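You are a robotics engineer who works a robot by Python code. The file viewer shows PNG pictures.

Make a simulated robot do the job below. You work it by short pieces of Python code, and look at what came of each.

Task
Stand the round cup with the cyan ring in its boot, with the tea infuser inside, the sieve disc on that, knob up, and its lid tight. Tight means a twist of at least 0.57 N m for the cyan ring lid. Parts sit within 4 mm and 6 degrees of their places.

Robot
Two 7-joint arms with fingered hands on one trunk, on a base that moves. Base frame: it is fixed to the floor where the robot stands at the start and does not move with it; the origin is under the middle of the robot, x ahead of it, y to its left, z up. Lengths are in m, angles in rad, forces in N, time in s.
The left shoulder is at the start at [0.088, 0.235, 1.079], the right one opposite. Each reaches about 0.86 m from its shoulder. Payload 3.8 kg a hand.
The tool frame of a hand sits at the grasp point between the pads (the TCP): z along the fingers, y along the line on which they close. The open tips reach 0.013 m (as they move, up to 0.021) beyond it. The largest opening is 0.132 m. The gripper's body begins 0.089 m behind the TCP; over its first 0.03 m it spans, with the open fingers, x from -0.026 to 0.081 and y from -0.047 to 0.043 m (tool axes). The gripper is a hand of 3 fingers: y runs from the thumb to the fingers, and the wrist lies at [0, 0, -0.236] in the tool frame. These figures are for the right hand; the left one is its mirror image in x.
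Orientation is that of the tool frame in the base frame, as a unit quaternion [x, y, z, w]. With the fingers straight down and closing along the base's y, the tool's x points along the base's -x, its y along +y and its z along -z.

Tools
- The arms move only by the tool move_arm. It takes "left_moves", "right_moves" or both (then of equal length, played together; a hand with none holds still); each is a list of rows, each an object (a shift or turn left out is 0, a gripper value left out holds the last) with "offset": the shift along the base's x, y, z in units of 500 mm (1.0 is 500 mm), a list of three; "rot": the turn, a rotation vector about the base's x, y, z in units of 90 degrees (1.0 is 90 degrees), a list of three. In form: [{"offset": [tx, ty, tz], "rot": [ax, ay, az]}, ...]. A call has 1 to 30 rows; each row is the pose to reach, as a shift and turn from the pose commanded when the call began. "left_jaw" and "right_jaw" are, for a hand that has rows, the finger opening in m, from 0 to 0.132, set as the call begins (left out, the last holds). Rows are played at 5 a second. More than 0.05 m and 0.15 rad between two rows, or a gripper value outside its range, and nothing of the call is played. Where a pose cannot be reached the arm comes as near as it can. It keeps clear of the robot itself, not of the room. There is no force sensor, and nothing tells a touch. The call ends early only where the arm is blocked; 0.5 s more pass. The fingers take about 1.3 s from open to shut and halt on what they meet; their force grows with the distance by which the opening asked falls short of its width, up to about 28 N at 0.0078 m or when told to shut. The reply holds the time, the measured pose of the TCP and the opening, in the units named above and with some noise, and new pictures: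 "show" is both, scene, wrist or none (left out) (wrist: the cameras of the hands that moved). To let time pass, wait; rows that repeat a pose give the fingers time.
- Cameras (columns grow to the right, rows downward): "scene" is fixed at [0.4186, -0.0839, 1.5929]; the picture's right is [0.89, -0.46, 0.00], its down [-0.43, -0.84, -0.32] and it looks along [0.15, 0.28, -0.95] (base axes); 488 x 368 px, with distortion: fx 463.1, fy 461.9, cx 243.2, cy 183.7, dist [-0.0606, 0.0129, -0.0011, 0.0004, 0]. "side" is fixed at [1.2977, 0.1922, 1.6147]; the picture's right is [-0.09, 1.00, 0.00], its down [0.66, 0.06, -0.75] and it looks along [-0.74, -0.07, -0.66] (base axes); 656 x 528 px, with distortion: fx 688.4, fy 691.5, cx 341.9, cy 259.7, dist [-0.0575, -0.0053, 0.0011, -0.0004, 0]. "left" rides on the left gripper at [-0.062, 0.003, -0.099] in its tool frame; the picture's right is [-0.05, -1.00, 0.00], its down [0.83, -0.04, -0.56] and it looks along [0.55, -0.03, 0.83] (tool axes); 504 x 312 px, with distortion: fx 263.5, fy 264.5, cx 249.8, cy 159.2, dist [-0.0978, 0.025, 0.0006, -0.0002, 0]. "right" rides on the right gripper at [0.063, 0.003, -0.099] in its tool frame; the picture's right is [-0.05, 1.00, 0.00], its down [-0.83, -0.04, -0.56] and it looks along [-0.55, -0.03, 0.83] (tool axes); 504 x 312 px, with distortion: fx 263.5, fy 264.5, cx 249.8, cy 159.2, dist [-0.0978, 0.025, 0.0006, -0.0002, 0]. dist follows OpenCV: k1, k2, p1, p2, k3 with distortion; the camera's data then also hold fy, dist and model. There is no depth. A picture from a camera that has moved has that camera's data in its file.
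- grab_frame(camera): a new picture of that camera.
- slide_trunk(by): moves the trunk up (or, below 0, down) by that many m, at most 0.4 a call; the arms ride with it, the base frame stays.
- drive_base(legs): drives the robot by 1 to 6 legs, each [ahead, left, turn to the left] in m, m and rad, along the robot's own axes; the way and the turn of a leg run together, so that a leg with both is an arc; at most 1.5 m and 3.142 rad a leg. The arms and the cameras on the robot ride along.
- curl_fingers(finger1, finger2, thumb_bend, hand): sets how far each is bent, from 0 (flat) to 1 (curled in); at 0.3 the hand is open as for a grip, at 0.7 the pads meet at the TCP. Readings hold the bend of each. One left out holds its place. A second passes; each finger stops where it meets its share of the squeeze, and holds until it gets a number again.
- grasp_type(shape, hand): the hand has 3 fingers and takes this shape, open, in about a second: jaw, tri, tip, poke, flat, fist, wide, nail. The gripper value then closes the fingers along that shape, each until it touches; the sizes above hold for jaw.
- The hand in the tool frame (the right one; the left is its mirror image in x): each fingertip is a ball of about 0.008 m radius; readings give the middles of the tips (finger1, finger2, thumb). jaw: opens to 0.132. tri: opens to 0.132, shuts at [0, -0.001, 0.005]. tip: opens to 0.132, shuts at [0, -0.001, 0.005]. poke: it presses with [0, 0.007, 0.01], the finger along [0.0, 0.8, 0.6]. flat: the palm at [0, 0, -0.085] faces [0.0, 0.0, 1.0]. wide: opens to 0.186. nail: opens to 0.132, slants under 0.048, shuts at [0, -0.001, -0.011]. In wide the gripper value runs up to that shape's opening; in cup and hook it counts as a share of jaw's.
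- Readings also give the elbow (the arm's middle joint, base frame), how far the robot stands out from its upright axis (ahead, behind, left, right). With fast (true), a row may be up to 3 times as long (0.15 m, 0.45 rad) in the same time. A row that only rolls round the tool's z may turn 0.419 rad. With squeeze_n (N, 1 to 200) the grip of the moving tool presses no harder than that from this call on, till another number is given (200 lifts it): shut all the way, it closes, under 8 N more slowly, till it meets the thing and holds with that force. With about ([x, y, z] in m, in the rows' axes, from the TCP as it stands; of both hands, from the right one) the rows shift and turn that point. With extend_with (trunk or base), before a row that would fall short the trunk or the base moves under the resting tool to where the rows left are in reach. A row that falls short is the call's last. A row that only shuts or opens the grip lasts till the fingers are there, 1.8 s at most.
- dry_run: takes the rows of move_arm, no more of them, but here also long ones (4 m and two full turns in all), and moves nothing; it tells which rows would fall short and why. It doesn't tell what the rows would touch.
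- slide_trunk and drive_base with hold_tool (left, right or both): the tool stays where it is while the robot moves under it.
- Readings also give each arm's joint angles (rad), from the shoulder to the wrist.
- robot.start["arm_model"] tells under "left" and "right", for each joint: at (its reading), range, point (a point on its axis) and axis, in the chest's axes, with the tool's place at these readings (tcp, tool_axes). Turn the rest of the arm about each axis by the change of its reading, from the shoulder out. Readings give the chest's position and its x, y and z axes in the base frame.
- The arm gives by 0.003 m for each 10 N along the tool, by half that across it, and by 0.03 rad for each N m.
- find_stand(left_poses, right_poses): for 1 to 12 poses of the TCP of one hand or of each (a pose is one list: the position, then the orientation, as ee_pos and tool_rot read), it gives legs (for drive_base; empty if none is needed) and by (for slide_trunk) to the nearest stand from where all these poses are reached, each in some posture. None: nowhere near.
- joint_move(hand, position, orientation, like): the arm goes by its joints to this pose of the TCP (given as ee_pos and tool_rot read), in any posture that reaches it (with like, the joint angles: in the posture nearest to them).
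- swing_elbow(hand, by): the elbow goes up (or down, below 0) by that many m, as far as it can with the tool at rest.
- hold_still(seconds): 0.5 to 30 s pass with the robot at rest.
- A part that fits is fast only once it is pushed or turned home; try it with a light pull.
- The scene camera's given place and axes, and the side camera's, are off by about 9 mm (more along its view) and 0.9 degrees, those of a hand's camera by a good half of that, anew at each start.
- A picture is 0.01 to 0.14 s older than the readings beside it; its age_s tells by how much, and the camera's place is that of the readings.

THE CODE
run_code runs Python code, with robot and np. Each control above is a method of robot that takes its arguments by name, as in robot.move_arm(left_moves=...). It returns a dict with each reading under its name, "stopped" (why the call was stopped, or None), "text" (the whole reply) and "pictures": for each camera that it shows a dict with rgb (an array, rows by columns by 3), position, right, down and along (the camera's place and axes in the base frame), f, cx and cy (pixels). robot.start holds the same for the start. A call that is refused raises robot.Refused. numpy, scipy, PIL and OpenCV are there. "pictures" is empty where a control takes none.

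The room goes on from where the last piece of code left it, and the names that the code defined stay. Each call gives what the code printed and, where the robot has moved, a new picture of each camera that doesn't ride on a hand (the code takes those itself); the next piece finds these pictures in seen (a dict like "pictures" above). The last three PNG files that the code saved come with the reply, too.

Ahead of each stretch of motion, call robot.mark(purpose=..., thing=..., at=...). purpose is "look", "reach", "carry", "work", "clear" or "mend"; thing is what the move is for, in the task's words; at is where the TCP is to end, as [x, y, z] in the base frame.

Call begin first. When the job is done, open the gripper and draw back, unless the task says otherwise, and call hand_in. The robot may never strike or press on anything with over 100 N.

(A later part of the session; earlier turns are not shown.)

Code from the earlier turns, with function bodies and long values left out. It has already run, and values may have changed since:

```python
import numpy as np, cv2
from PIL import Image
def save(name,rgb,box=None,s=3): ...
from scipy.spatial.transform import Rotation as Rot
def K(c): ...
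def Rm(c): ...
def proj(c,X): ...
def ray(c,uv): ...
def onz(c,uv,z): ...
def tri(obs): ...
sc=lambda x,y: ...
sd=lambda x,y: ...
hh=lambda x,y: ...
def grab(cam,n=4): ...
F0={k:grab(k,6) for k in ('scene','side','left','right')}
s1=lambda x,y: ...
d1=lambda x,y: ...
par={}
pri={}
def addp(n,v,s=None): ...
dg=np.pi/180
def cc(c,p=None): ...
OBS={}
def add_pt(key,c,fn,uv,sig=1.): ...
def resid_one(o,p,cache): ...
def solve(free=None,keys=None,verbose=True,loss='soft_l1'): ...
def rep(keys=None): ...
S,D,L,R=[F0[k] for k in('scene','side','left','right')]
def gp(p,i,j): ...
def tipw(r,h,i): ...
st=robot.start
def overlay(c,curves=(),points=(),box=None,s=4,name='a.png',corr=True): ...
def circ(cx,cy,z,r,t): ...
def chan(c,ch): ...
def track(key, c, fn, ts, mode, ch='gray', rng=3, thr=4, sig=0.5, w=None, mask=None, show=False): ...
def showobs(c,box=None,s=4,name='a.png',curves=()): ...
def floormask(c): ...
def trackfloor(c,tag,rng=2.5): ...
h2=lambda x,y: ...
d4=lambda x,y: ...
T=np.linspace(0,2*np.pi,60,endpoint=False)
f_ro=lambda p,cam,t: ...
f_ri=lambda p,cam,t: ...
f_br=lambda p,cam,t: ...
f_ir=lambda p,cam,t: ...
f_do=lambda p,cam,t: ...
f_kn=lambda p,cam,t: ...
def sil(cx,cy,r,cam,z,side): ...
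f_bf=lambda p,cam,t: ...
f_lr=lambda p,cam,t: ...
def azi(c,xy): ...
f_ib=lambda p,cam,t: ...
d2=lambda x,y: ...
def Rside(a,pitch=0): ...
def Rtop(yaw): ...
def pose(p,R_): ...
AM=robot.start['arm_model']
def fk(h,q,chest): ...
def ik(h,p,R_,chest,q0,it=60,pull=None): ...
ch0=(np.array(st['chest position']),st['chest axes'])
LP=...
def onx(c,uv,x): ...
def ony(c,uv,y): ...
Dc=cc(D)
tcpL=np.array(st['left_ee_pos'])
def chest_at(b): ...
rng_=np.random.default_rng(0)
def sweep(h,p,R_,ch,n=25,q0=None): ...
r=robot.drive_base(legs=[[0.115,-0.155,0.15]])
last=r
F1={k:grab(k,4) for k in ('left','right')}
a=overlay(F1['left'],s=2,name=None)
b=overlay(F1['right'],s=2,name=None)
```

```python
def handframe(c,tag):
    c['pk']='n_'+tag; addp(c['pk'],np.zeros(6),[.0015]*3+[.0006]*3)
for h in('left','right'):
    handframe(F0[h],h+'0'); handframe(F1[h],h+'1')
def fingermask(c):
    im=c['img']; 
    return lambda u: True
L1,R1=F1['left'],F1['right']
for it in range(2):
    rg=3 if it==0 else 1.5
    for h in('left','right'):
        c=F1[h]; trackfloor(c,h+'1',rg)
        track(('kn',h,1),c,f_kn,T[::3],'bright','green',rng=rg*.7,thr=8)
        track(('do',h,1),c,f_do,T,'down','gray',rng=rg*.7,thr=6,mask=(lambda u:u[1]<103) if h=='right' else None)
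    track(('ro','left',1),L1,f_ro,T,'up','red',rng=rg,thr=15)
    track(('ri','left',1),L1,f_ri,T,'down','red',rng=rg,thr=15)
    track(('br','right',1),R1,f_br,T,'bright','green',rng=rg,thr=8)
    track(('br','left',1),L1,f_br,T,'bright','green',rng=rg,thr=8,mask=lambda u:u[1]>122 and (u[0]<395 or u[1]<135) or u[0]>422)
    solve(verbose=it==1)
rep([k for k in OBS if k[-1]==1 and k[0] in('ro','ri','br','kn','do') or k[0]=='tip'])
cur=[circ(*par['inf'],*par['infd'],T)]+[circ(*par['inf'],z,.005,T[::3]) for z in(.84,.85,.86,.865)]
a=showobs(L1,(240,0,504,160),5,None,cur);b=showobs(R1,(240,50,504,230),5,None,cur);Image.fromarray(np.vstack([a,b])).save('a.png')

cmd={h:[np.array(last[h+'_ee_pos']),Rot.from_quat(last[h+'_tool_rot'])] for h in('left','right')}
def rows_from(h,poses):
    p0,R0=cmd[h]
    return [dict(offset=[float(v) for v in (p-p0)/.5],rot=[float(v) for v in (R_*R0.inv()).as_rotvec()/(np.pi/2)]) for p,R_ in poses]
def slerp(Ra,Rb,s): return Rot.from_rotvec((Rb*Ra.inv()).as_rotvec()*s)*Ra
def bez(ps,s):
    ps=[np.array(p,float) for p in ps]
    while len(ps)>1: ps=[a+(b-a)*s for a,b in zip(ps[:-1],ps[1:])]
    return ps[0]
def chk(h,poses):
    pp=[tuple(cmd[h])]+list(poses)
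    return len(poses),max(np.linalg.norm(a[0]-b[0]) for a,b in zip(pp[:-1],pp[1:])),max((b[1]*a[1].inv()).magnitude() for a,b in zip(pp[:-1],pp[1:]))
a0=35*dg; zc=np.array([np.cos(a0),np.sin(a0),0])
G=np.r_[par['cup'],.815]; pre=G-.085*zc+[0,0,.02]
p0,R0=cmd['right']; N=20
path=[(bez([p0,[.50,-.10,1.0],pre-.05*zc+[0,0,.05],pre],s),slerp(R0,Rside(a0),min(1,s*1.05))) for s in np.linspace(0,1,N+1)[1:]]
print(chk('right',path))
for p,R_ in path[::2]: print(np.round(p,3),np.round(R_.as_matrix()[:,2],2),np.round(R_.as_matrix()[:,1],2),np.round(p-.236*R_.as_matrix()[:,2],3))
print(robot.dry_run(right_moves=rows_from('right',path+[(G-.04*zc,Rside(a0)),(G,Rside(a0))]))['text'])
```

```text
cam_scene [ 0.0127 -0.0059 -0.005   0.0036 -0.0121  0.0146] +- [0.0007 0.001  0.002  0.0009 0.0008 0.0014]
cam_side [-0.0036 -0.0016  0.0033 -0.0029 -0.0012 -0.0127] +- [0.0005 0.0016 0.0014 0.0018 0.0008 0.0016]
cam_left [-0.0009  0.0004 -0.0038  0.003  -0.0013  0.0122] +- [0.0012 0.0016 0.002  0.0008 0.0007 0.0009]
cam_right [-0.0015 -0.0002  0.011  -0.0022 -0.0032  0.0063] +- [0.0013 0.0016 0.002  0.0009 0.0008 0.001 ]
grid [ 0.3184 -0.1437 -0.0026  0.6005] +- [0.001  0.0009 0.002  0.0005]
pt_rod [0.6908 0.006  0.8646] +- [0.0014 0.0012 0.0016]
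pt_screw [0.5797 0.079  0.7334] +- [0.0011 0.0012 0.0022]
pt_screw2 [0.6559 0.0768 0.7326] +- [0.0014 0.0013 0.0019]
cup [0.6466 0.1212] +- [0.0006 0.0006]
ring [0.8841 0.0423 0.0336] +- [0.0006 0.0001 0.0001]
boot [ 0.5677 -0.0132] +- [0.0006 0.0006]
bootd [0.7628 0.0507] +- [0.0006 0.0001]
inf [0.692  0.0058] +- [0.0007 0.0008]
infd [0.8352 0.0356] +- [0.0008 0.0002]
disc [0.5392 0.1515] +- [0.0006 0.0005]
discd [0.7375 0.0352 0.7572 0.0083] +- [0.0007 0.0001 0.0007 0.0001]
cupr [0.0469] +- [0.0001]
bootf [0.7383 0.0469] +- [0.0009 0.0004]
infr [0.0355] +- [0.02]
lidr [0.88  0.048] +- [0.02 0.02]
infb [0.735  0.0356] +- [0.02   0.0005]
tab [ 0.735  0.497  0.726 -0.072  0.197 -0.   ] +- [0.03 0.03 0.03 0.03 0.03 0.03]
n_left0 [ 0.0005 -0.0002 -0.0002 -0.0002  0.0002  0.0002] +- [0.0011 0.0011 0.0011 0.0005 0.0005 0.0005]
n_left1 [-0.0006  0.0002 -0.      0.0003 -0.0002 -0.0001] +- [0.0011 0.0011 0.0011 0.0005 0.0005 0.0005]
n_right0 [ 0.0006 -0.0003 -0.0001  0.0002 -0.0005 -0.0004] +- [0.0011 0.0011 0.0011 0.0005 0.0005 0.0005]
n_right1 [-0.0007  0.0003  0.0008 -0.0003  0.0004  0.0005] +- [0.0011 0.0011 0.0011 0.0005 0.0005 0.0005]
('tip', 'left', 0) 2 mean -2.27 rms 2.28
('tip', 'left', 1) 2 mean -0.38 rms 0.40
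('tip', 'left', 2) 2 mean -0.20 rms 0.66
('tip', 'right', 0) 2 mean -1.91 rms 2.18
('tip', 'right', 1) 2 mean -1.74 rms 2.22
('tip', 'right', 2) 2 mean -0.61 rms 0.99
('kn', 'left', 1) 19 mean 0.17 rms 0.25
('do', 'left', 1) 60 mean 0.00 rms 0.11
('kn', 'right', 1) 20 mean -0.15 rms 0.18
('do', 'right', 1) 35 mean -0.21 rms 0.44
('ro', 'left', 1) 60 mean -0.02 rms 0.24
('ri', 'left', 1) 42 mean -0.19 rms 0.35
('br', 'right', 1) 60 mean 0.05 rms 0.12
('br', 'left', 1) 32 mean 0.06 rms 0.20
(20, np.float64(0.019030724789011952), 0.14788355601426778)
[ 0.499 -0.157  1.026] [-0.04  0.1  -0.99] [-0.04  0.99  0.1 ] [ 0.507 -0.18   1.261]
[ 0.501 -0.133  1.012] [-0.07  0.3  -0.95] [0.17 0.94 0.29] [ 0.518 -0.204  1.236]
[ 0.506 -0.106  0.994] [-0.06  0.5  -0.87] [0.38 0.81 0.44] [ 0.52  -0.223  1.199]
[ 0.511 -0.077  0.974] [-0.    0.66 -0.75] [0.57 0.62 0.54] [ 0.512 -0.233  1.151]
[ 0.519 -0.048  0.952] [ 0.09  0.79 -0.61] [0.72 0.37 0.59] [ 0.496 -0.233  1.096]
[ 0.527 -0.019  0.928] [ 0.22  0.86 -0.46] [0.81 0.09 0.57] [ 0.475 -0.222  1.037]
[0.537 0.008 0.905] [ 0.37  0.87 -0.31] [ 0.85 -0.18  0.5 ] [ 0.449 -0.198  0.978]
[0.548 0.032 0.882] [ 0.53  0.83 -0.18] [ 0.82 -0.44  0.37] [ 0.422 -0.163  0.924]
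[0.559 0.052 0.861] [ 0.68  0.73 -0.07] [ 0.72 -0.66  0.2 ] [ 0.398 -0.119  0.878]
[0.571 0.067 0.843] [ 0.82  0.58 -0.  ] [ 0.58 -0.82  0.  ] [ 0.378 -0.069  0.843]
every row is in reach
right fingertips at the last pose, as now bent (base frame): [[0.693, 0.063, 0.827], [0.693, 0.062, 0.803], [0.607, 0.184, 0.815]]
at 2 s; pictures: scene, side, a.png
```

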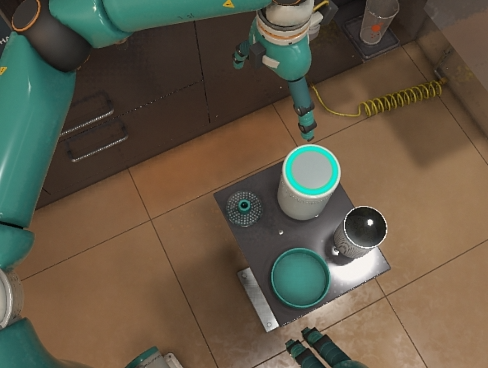

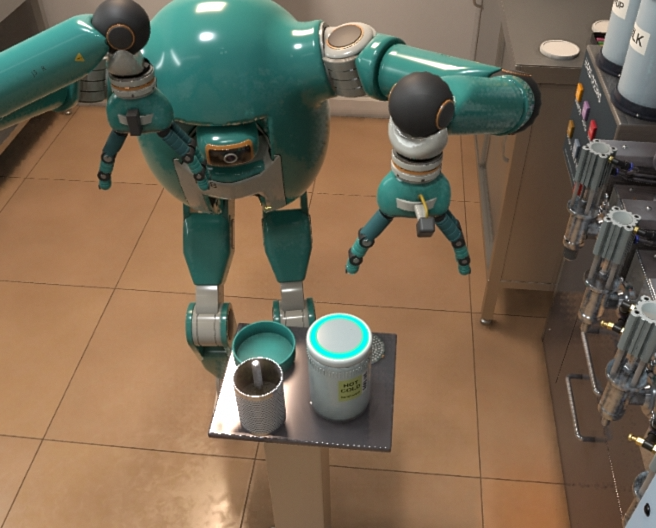

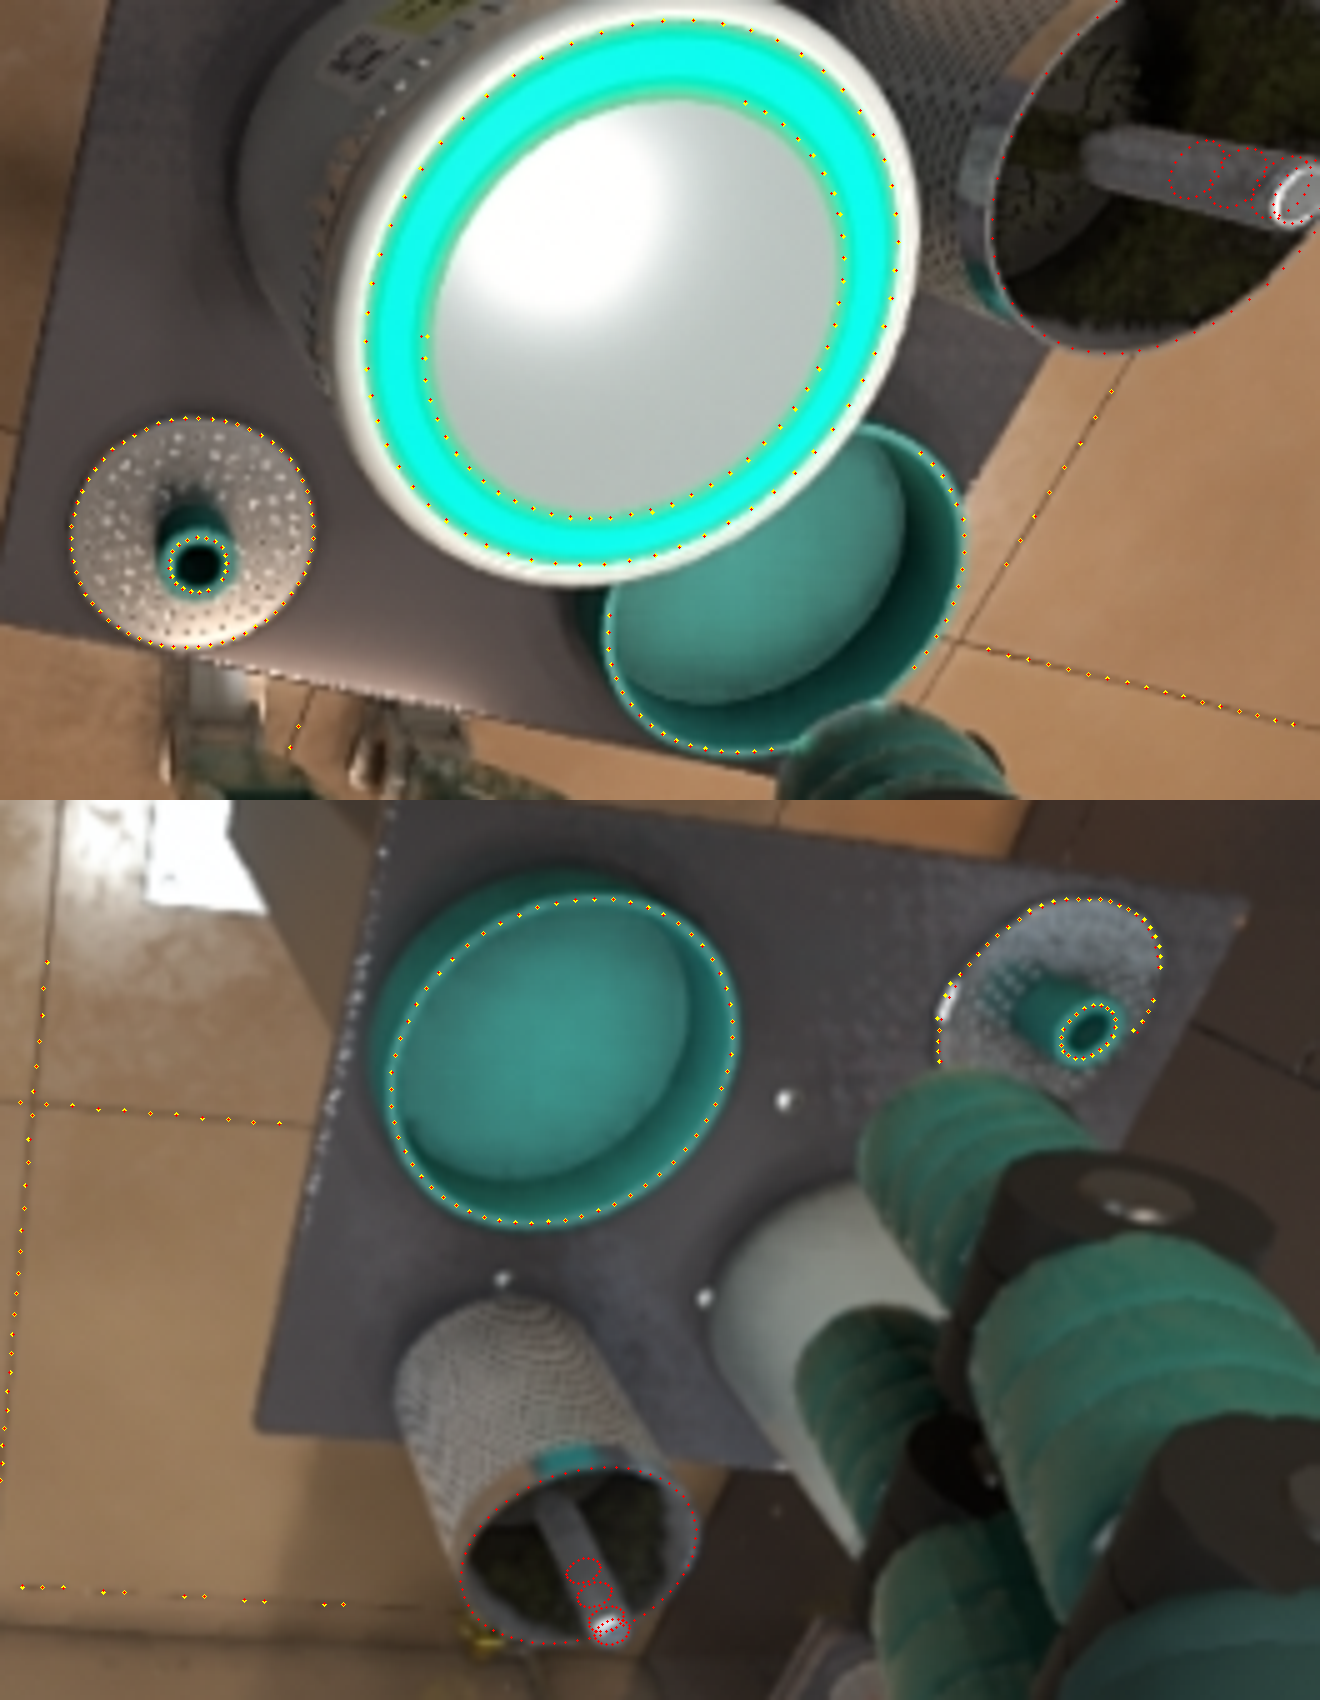

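```python
def ease(N,k=.25):
    s=np.linspace(0,1,N+1); v=np.minimum(1,np.minimum((s[:-1]+s[1:])/2/k+.25,(1-(s[:-1]+s[1:])/2)/k+.25)); c=np.cumsum(v); return c/c[-1]
def move(left=None,right=None,**kw):
    global last
    a={}
    if left is not None and right is not None:
        n=max(len(left),len(right)); left=list(left)+[left[-1]]*(n-len(left)); right=list(right)+[right[-1]]*(n-len(right))
    if left is not None: a['left_moves']=rows_from('left',left)
    if right is not None: a['right_moves']=rows_from('right',right)
    r=robot.move_arm(**a,**kw); last=r
    for h,pth in(('left',left),('right',right)):
        if pth is None: continue
        cmd[h]=[np.array(pth[-1][0],float),pth[-1][1]]
    print('stopped:',r['stopped'],'t',r['t'])
    if r['stopped']: print(r['text'])
    for h in('left','right'): status(h)
    return r
def status(h,r=None):
    r=r or last
    p=np.array(r[h+'_ee_pos']); R_=Rot.from_quat(r[h+'_tool_rot'])
    print(h,'pos',p,'err mm',np.round((p-cmd[h][0])*1e3,1),'rot err',np.round((R_*cmd[h][1].inv()).as_rotvec(),4),'gap',r[h+'_finger_gap'],'q',r[h+'_joint angles'],'elbow',r[h+'_elbow'])
def handpts(p,R_,gap,h='right'):
    w=gap/2+.008; sg=1 if h=='right' else -1; out=[]
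    for x,s in((.012,1),(-.012,1),(0,-1)):
        ch_=np.array([[x,s*w,.005],[x,s*(w+.002),-.019],[x,s*(.03+.42*w),-.049],[x,s*.032,-.087]])
        for a,b in zip(ch_[:-1],ch_[1:]):
            for t in np.linspace(0,1,4): out.append(np.r_[a+(b-a)*t,.0105])
    for y in(-.02,0,.02): out.append([0,y,-.115,.028])
    for z in(-.15,-.18,-.21): out.append([0,0,z,.04])
    out.append([0,0,-.236,.052]); out.append([sg*.066,0,-.104,.018])
    out=np.array(out); return R_.apply(out[:,:3])+p,out[:,3]
def dcyl(X,c):
    dr=np.hypot(X[:,0]-c[0],X[:,1]-c[1])-c[2]; dz=X[:,2]-c[3]
    return np.where((dr<0)&(dz<0),np.maximum(dr,dz),np.hypot(np.maximum(dr,0),np.maximum(dz,0)))
OBJ={'cup':[*par['cup'],.048,.885],'boot':[*par['boot'],.053,.764],'inf':[*par['inf'],.0365,.836],'rod':[*par['inf'],.006,.866],'disc':[*par['disc'],.036,.758]}
def clear(path,gap,h='right',objs=None):
    res={}
    for k in objs or OBJ:
        res[k]=round(min((dcyl(X,OBJ[k])-rr).min() for X,rr in (handpts(p,R_,gap,h) for p,R_ in path)),4)
    return res
G=np.r_[par['cup'],.815]; pre=G-.08*zc+[0,0,.012]
p0,R0=cmd['right']
path=[(bez([p0,[.50,-.10,1.0],pre-.05*zc+[0,0,.05],pre],s),slerp(R0,Rside(a0),s)) for s in ease(24,.15)]
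print(chk('right',path),clear(path,.112))
print(clear([(pre+(G-pre)*s,Rside(a0)) for s in np.linspace(0,1,10)],.112))
assert chk('right',path)[2]<.149
robot.mark(purpose='reach',thing='round cup with the cyan ring',at=[float(v) for v in pre])
r=move(right=path,right_jaw=.112)
R2=grab('right',4); handframe(R2,'right2')
cur=[circ(*par['cup'],z,par['cupr'][0],np.linspace(0,6.28,160)) for z in(.735,.87,.884)]+[circ(*par['inf'],*par['infd'],T),circ(*par['inf'],.735,.0356,T),circ(*par['boot'],*par['bootd'],T)]
overlay(R2,cur,s=2.8,name='a.png');
```

```text
(24, np.float64(0.01784656169690685), 0.12803771083486398) {'cup': np.float64(0.04), 'boot': np.float64(0.0372), 'inf': np.float64(0.0259), 'rod': np.float64(0.0564), 'disc': np.float64(0.0585)}
{'cup': np.float64(0.0056), 'boot': np.float64(0.0125), 'inf': np.float64(0.0075), 'rod': np.float64(0.038), 'disc': np.float64(0.0439)}
stopped: None t 7.5
left pos [0.6185 0.2122 1.0057] err mm [-0.1  0.1  0.1] rot err [0. 0. 0.] gap 0.1316 q [1.834, 1.236, -0.817, 1.557, -1.482, 1.99, -0.791] elbow [0.3838, 0.349, 1.1183]
right pos [0.5804 0.0749 0.828 ] err mm [-0.6 -0.4  1. ] rot err [-0.0031  0.0005 -0.0018] gap 0.1116 q [0.445, -0.159, -0.712, 1.843, -0.934, -0.48, 2.26] elbow [0.2193, -0.2924, 0.7481]
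at 7 s; pictures: scene, side, a.png
```

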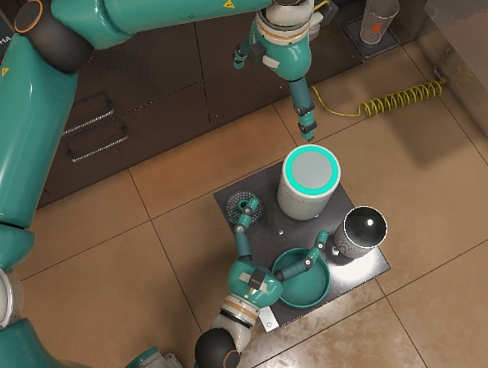

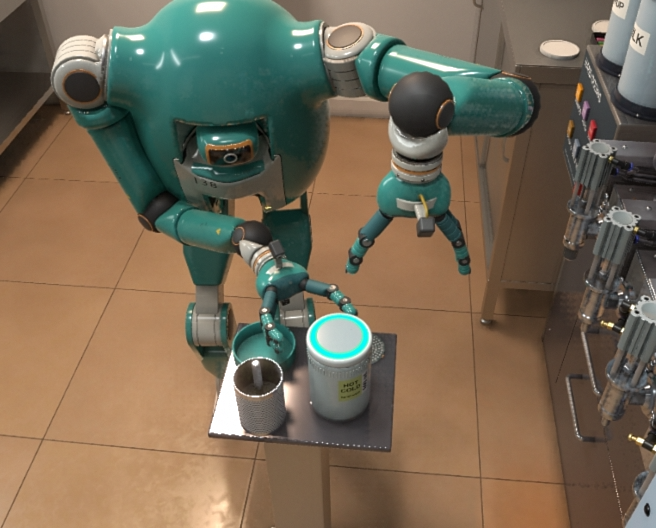

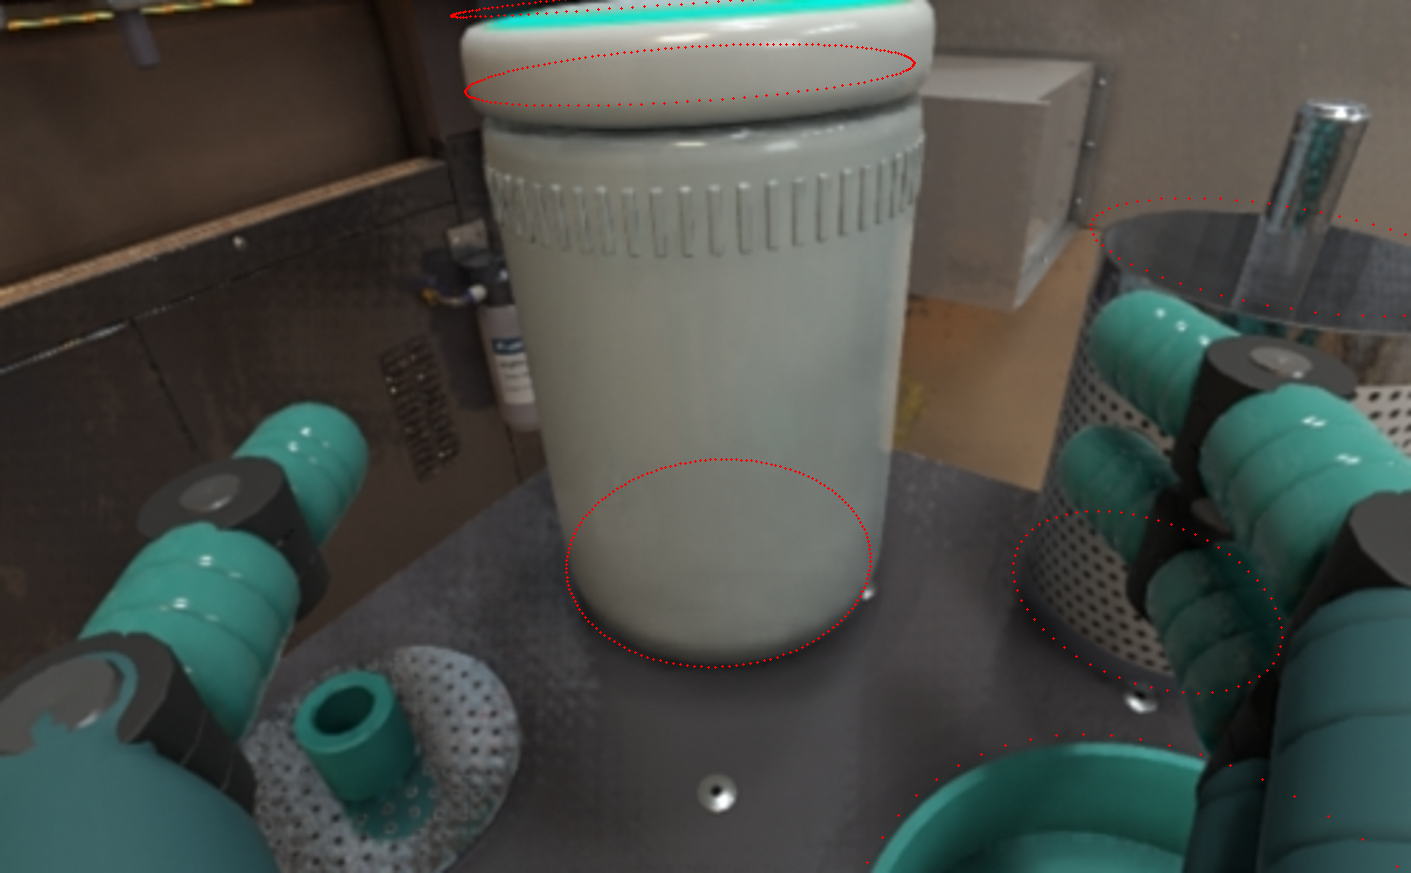

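```python
u28=lambda x,y:(x/2.8-.5,y/2.8-.5)
add_pt(('p','screw','right2'),R2,lambda p:p['pt_screw'],u28(717,792),.7)
add_pt(('p','screw2','right2'),R2,lambda p:p['pt_screw2'],u28(865,593),1.5)
add_pt(('p','rod','right2'),R2,lambda p:p['pt_rod'],u28(1336,104),1.)
add_pt(('p','knob','right2'),R2,lambda p:np.r_[p['disc'],p['discd'][2]],u28(346,711),.7)
add_pt(('p','screw','right1'),R1,lambda p:p['pt_screw'],h2(795,844-624),.7)
solve(verbose=False)
addp('cupr2',[.047],.01); addp('inft',[.835,.036],.01)
for it in range(2):
    for sd_ in(-1,1):
        track(('cs','right2',sd_),R2,lambda p,cam,t,s=sd_:sil(*p['cup'],p['cupr2'][0],cam,t,s),np.linspace(.765,.835,14),'edge','green',rng=3,thr=3)
    track(('do','right2'),R2,f_do,T,'down','gray',rng=2.5,thr=4,mask=lambda u:u[0]>135)
    track(('br','right2'),R2,f_br,np.linspace(0,6.28,150),'bright','green',rng=2.5,thr=4,mask=lambda u:u[0]<425)
    track(('kn','right2'),R2,f_kn,T[::3],'bright','green',rng=2,thr=4)
    solve(verbose=it==1)
rep([k for k in OBS if 'right2' in k or k[0].startswith('tip')])
cur=[circ(*par['cup'],z,par['cupr2'][0],np.linspace(0,6.28,160)) for z in(par['discd'][0]-.002,.867,par['ring'][0])]+[circ(*par['inf'],*par['infd'],T),circ(*par['inf'],.735,.0356,T),circ(*par['boot'],*par['bootd'],T)]
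showobs(R2,None,2.8,'a.png',cur);
```

```text
cam_scene [ 0.0128 -0.0053 -0.003   0.0032 -0.0112  0.0145] +- [0.0007 0.0008 0.0016 0.0007 0.0007 0.0013]
cam_side [-0.0035 -0.      0.0046 -0.0052 -0.0009 -0.0122] +- [0.0005 0.0013 0.0012 0.0015 0.0008 0.0013]
cam_left [-0.0009 -0.0006 -0.0022  0.0036 -0.0014  0.0124] +- [0.0012 0.0015 0.0017 0.0007 0.0007 0.0007]
cam_right [-0.0015 -0.0015  0.0115 -0.0028 -0.0044  0.006 ] +- [0.0012 0.0013 0.0016 0.0005 0.0005 0.0008]
grid [ 0.3177 -0.1439 -0.0047  0.6004] +- [0.0009 0.0008 0.0016 0.0004]
pt_rod [0.6905 0.0047 0.8653] +- [0.0013 0.0007 0.0007]
pt_screw [0.5795 0.0786 0.7332] +- [0.0008 0.0007 0.0014]
pt_screw2 [0.6555 0.0763 0.7322] +- [0.0012 0.001  0.0015]
cup [0.6464 0.1202] +- [0.0005 0.0005]
ring [0.8836 0.0423 0.0336] +- [0.0005 0.0001 0.0001]
boot [ 0.5671 -0.0139] +- [0.0005 0.0004]
bootd [0.7623 0.0508] +- [0.0005 0.0001]
inf [0.6915 0.0048] +- [0.0006 0.0006]
infd [0.8348 0.0356] +- [0.0007 0.0002]
disc [0.5388 0.1508] +- [0.0005 0.0004]
discd [0.7366 0.0354 0.7568 0.0081] +- [0.0006 0.0001 0.0005 0.0001]
cupr [0.0469] +- [0.0001]
bootf [0.7379 0.0469] +- [0.0008 0.0004]
infr [0.0355] +- [0.02]
lidr [0.88  0.048] +- [0.02 0.02]
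infb [0.735  0.0356] +- [0.02   0.0005]
tab [ 0.735  0.497  0.726 -0.072  0.197  0.   ] +- [0.03 0.03 0.03 0.03 0.03 0.03]
n_left0 [ 0.0006 -0.0001 -0.0002 -0.0003  0.0001  0.0003] +- [0.0011 0.0011 0.0011 0.0005 0.0005 0.0005]
n_left1 [-0.0006  0.0001  0.      0.0004 -0.0002 -0.0001] +- [0.0011 0.0011 0.0011 0.0005 0.0005 0.0005]
n_right0 [ 0.0006  0.0001  0.0009  0.0004 -0.0001 -0.0003] +- [0.0011 0.0011 0.001  0.0005 0.0005 0.0005]
n_right1 [-0.0008  0.0008  0.0017 -0.0002  0.0004  0.0004] +- [0.0011 0.0011 0.001  0.0005 0.0005 0.0005]
n_right2 [ 0.0002 -0.001  -0.0018 -0.0003 -0.0004 -0.    ] +- [0.0014 0.0014 0.0011 0.0005 0.0005 0.0005]
cupr2 [0.0471] +- [0.0001]
inft [0.835 0.036] +- [0.01 0.01]
('tip', 'left', 0) 2 mean -2.68 rms 2.91
('tip', 'left', 1) 2 mean -0.65 rms 1.09
('tip', 'left', 2) 2 mean -0.39 rms 0.85
('tip', 'right', 0) 2 mean -0.52 rms 1.52
('tip', 'right', 1) 2 mean -0.48 rms 1.72
('tip', 'right', 2) 2 mean 1.22 rms 1.60
('tipD', 'left', 2) 2 mean 0.75 rms 0.75
('tipD', 'left', 0) 2 mean 0.67 rms 0.67
('tipD', 'right', 2) 2 mean -0.22 rms 0.65
('tipS', 'left', 2) 2 mean -0.62 rms 0.73
('p', 'screw', 'right2') 2 mean 0.15 rms 0.16
('p', 'screw2', 'right2') 2 mean 0.40 rms 0.46
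('p', 'rod', 'right2') 2 mean 0.01 rms 0.15
('p', 'knob', 'right2') 2 mean -0.61 rms 0.62
('cs', 'right2', -1) 13 mean -0.08 rms 0.17
('cs', 'right2', 1) 14 mean -0.08 rms 0.12
('do', 'right2') 24 mean -0.29 rms 0.53
('br', 'right2') 27 mean -0.04 rms 0.26
('kn', 'right2') 20 mean 0.47 rms 0.79
at 7 s; pictures: a.png
```

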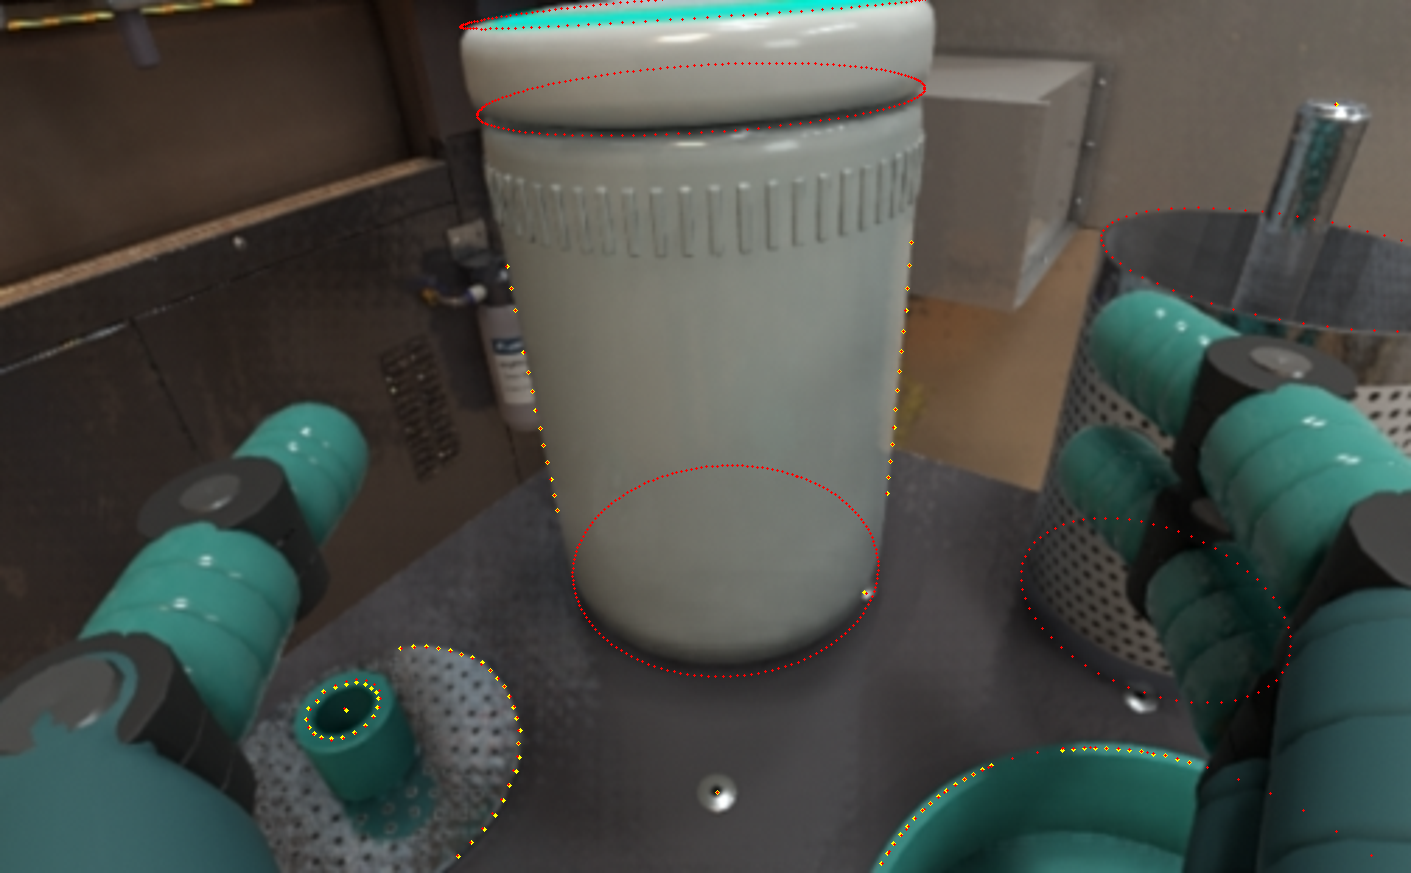

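```python
print(last['right_fingertips'],last['right_bend'],last['chest position'])
OBJ={'cup':[*par['cup'],.048,.885],'boot':[*par['boot'],.053,.764],'inf':[*par['inf'],.0365,.836],'rod':[*par['inf'],.006,.866],'disc':[*par['disc'],.036,.758]}
tips=[(tipw(last,'right',i),.008) for i in range(3)]
S2=grab('scene',3)
overlay(S2,[circ(*par['inf'],*par['infd'],T)],tips,(200,130,400,340),5,'a.png');
```

```text
[[0.012, 0.0629, 0.0067], [-0.012, 0.0633, 0.006], [0.0002, -0.0647, 0.0049]] [0.36, 0.36, 0.37] [0.1669, -0.1386, 1.0746]
at 7 s; pictures: a.png
```

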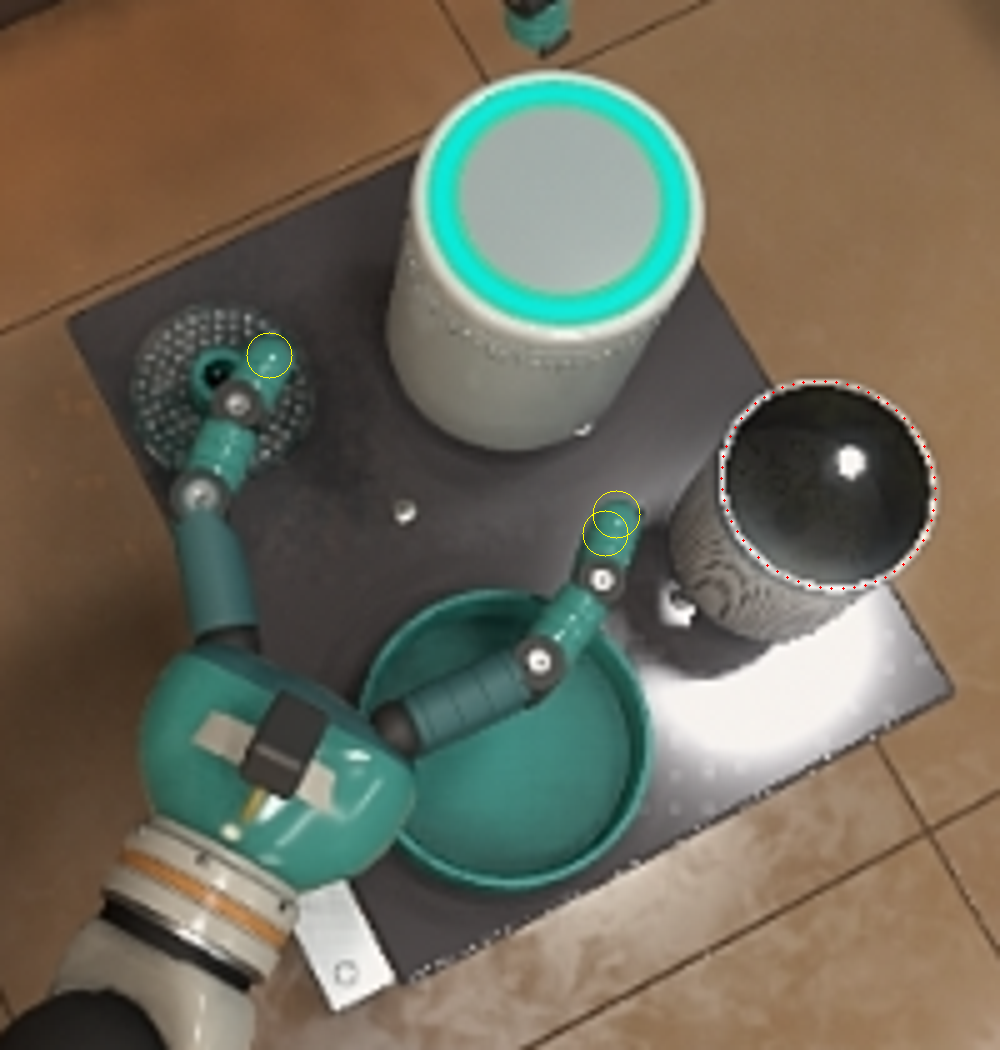

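```python
def sync(h,k=.6):
    p=np.array(last[h+'_ee_pos']); R_=Rot.from_quat(last[h+'_tool_rot'])
    cmd[h]=[cmd[h][0]+k*(p-cmd[h][0]),slerp(cmd[h][1],R_,k)]
sync('right')
yc=np.array([np.sin(a0),-np.cos(a0),0])
G=np.r_[par['cup'],.813]-.002*zc+.0005*yc
p0,R0=cmd['right']
path=[(bez([p0,G-.03*zc,G],s),slerp(R0,Rside(a0),min(1,2*s))) for s in ease(6,.3)]
print(chk('right',path),clear(path,.112))
robot.mark(purpose='reach',thing='round cup with the cyan ring',at=[float(v) for v in G])
r=move(right=path)
r=move(right=[(G,Rside(a0))],right_jaw=0.0)
print(last['right_fingertips'],last['right_bend'])
R3=grab('right',4); handframe(R3,'right3')
cur=[circ(*par['cup'],z,par['cupr2'][0],np.linspace(0,6.28,160)) for z in(.735,.867)]
overlay(R3,cur,s=2.5,name='a.png')
S3=grab('scene',3); D3=grab('side',3)
overlay(S3,[f_ro(par,None,T),circ(*par['inf'],*par['infd'],T)],[(tipw(last,'right',i),.008) for i in range(3)],(200,130,400,340),5,'b.png');
```

```text
(6, np.float64(0.01806485647514226), 0.0008643336207857413) {'cup': np.float64(0.0051), 'boot': np.float64(0.0104), 'inf': np.float64(0.007), 'rod': np.float64(0.0375), 'disc': np.float64(0.0435)}
stopped: None t 9.0
left pos [0.6185 0.2122 1.0057] err mm [-0.1  0.1  0.1] rot err [0. 0. 0.] gap 0.1316 q [1.836, 1.236, -0.817, 1.557, -1.482, 1.99, -0.789] elbow [0.3838, 0.349, 1.1183]
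right pos [0.6461 0.1177 0.813 ] err mm [ 1.1 -1.   0. ] rot err [-0.0045  0.0001 -0.0032] gap 0.1116 q [0.679, -0.218, -0.59, 1.545, -1.021, -0.426, 2.443] elbow [0.2797, -0.2596, 0.7657]
stopped: None t 11.1
left pos [0.6185 0.2123 1.0056] err mm [-0.1  0.2  0. ] rot err [0. 0. 0.] gap 0.1316 q [1.836, 1.236, -0.817, 1.557, -1.482, 1.99, -0.789] elbow [0.3838, 0.349, 1.1183]
right pos [0.6458 0.1179 0.8133] err mm [ 0.8 -0.8  0.3] rot err [-0.0058 -0.0004 -0.0018] gap 0.0798 q [0.679, -0.218, -0.592, 1.545, -1.021, -0.426, 2.443] elbow [0.2797, -0.2596, 0.7657]
[[0.0115, 0.0479, 0.0042], [-0.0121, 0.0475, 0.0042], [-0.0005, -0.052, 0.0046]] [0.46, 0.46, 0.46]
at 11 s; pictures: scene, side, a.png, b.png
```

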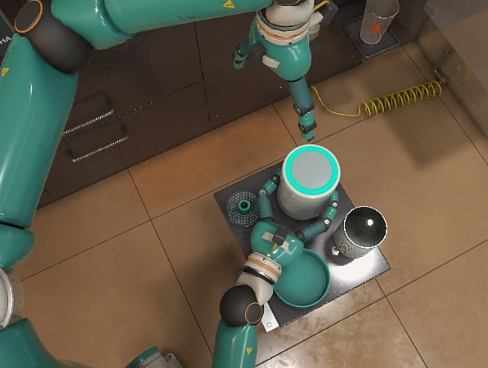

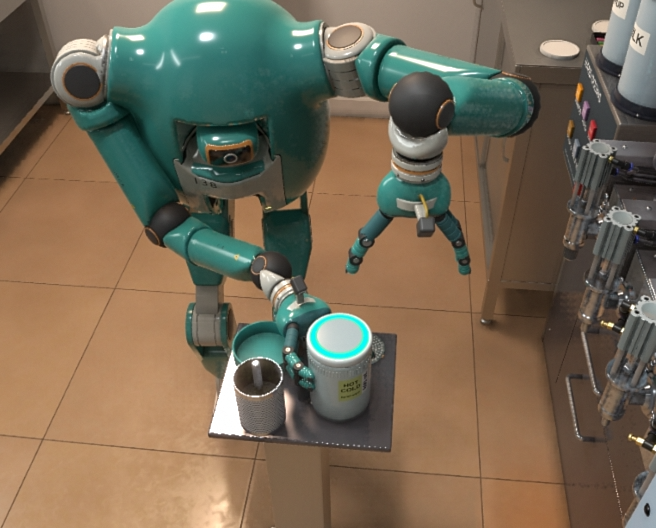

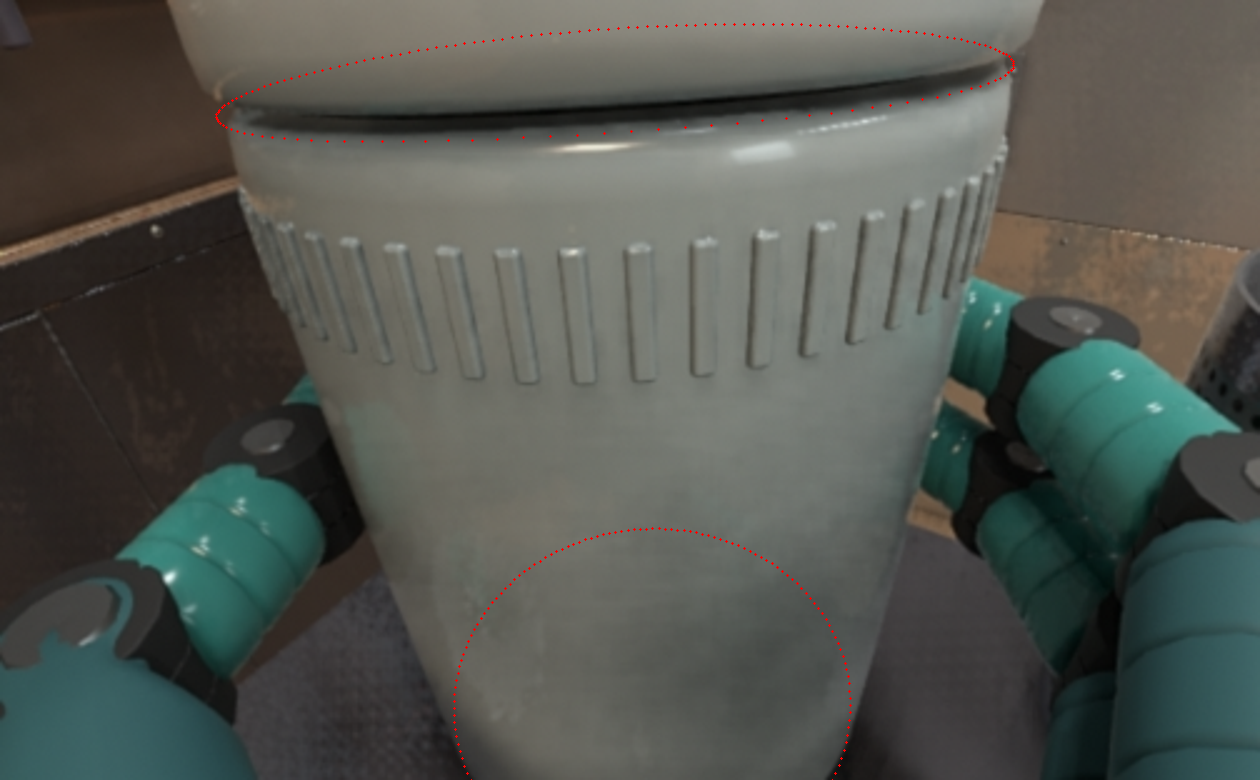

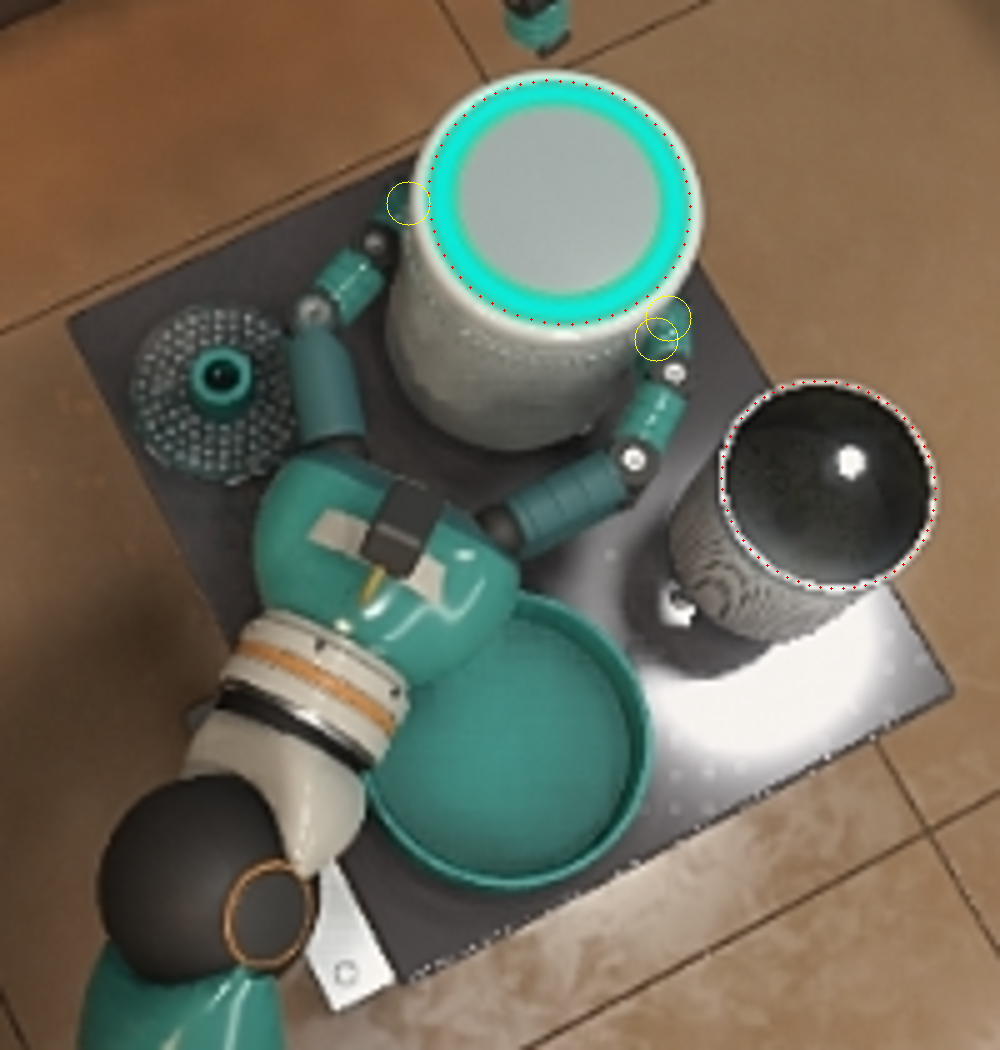

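```python
def fit_ring(frames,init,tilt=False,name='tmp',rng=(4,2,1.5),masks={}):
    # free ring centre (x,y,z[,tilt x,y]) with the cameras fixed
    addp(name,list(init)[:3]+[0,0],[.05,.05,.05]+([.1,.1] if tilt else [1e-5,1e-5]))
    def mk(r):
        def fn(p,cam,t):
            v=p[name]; return Rot.from_rotvec([v[3],v[4],0]).apply(circ(0,0,0,r,t))+v[:3]
        return fn
    keys=[]
    for rg in rng:
        keys=[]
        for i,c in enumerate(frames):
            for k,r_,md in(('o',par['ring'][1],'up'),('i',par['ring'][2],'down')):
                if track((name,i,k),c,mk(r_),T,md,'red',rng=rg,thr=15,mask=masks.get(i)): keys.append((name,i,k))
        solve([name],keys,verbose=False)
    cache={}; rr=np.concatenate([resid_one(OBS[k],par,cache) for k in keys])
    for k in keys: OBS.pop(k)
    v=par.pop(name); pri.pop(name); print('ring',np.round(v,4),'n',len(rr),'rms %.2f'%np.sqrt((rr**2).mean())); return v
v=fit_ring([S3,D3],[*par['cup'],.8836])
sync('right',.3)
p0,R0=cmd['right']
cupc=np.r_[v[:2],p0[2]]; offR=R0.inv().apply(cupc-np.array(last['right_ee_pos'])*.7-p0*.3); offR[0]=0
print('cup in tool',offR)
a1=50*dg; B=np.r_[par['boot'],p0[2]]
c0=p0+R0.apply(offR)
ctrl=[c0,c0+[0,0,.05],np.r_[.60,.10,p0[2]+.055],np.r_[.565,.04,p0[2]+.05],B+[0,0,.05],B+[0,0,.035]]
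path=[];cs=[]
for s in ease(14,.25):
    R_=Rot.from_rotvec([0,0,(a1-a0)*np.clip((s-.25)/.7,0,1)])*R0; c=bez(ctrl,s); cs.append(c); path.append((c-R_.apply(offR),R_))
cs=np.array(cs)
print(chk('right',path),clear(path,.085,objs=['boot','inf','rod','disc']))
print('cup-inf',(np.hypot(*(cs[:,:2]-par['inf']).T)-.083).min())
print(np.round(np.c_[np.hypot(*(cs[:,:2]-par['boot']).T)-.1,np.hypot(*(cs[:,:2]-par['disc']).T)-.058,cs[:,2]-p0[2]+.735],3))
print(robot.dry_run(right_moves=rows_from('right',path))['text'])
```

```text
ring [ 0.6461  0.1205  0.8835  0.     -0.    ] n 240 rms 0.34
cup in tool [ 0.         -0.00174684  0.00178927]
(14, np.float64(0.019627863655857735), 0.030982176070905306) {'boot': np.float64(0.0181), 'inf': np.float64(0.0206), 'rod': np.float64(0.0489), 'disc': np.float64(0.05)}
cup-inf 0.033160710079314606
[[ 0.056  0.053  0.743]
 [ 0.053  0.05   0.754]
 [ 0.045  0.045  0.766]
 [ 0.033  0.039  0.775]
 [ 0.018  0.036  0.78 ]
 [ 0.     0.037  0.783]
 [-0.019  0.044  0.785]
 [-0.038  0.055  0.785]
 [-0.056  0.069  0.784]
 [-0.073  0.084  0.782]
 [-0.087  0.096  0.779]
 [-0.096  0.105  0.776]
 [-0.099  0.109  0.772]
 [-0.1    0.109  0.77 ]]
every row is in reach
right fingertips at the last pose, as now bent (base frame): [[0.607, -0.044, 0.859], [0.607, -0.044, 0.835], [0.53, 0.02, 0.848]]
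at 11 s; pictures: scene, side
```

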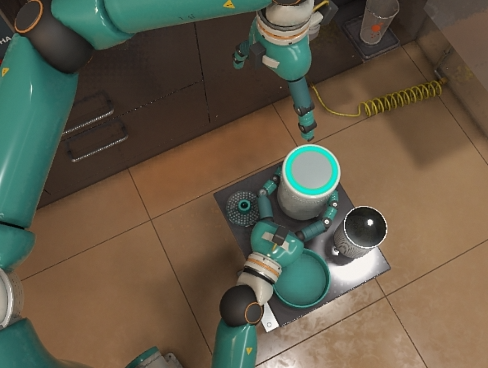

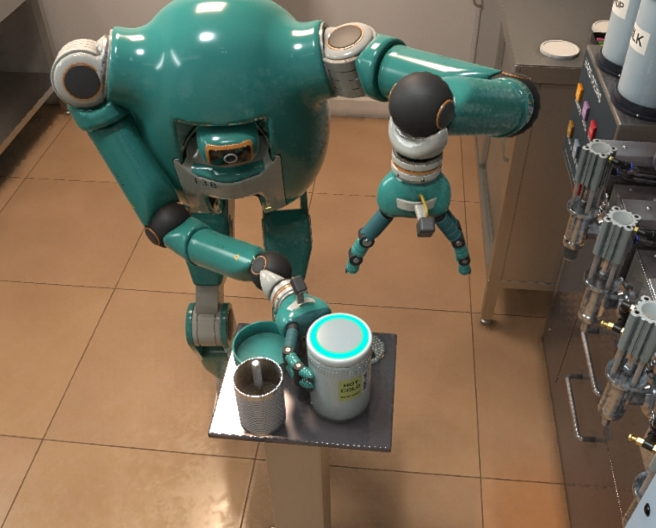

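```python
robot.mark(purpose='carry',thing='round cup with the cyan ring',at=[float(v) for v in path[-1][0]])
r=move(right=path)
print(last['right_fingertips'])
S4,D4,L4,R4=[grab(k,3) for k in('scene','side','left','right')]
v=fit_ring([S4,D4,L4],[*par['boot'],.9185],tilt=True,masks={2:lambda u:u[1]<135 or u[0]<390 or u[0]>445})
cur=[circ(*par['boot'],*par['bootd'],T),circ(*v[:3],par['ring'][1],T),circ(v[0],v[1],v[2]-.1485,.047,T)]
overlay(S4,cur,(),(220,170,400,340),5,'a.png');overlay(D4,cur,(),(200,260,380,440),5,'b.png');overlay(L4,cur,(),(290,20,504,220),5,'c.png');
```

```text
stopped: None t 14.3
left pos [0.6186 0.2123 1.0055] err mm [ 0.   0.2 -0.1] rot err [0. 0. 0.] gap 0.1316 q [1.833, 1.236, -0.817, 1.557, -1.482, 1.99, -0.791] elbow [0.3838, 0.349, 1.1183]
right pos [ 0.5688 -0.0183  0.8462] err mm [ 1.5 -1.9 -1.9] rot err [ 0.0037  0.0062 -0.0037] gap 0.0791 q [0.552, 0.417, -0.731, 2.204, -0.377, -0.511, 2.241] elbow [0.3024, -0.4607, 0.7595]
[[0.0115, 0.0479, 0.0042], [-0.0121, 0.0475, 0.0042], [-0.0005, -0.052, 0.0046]]
ring [ 0.5674 -0.0159  0.9118 -0.0176  0.1151] n 226 rms 0.56
at 14 s; pictures: scene, side, a.png, b.png, c.png
```

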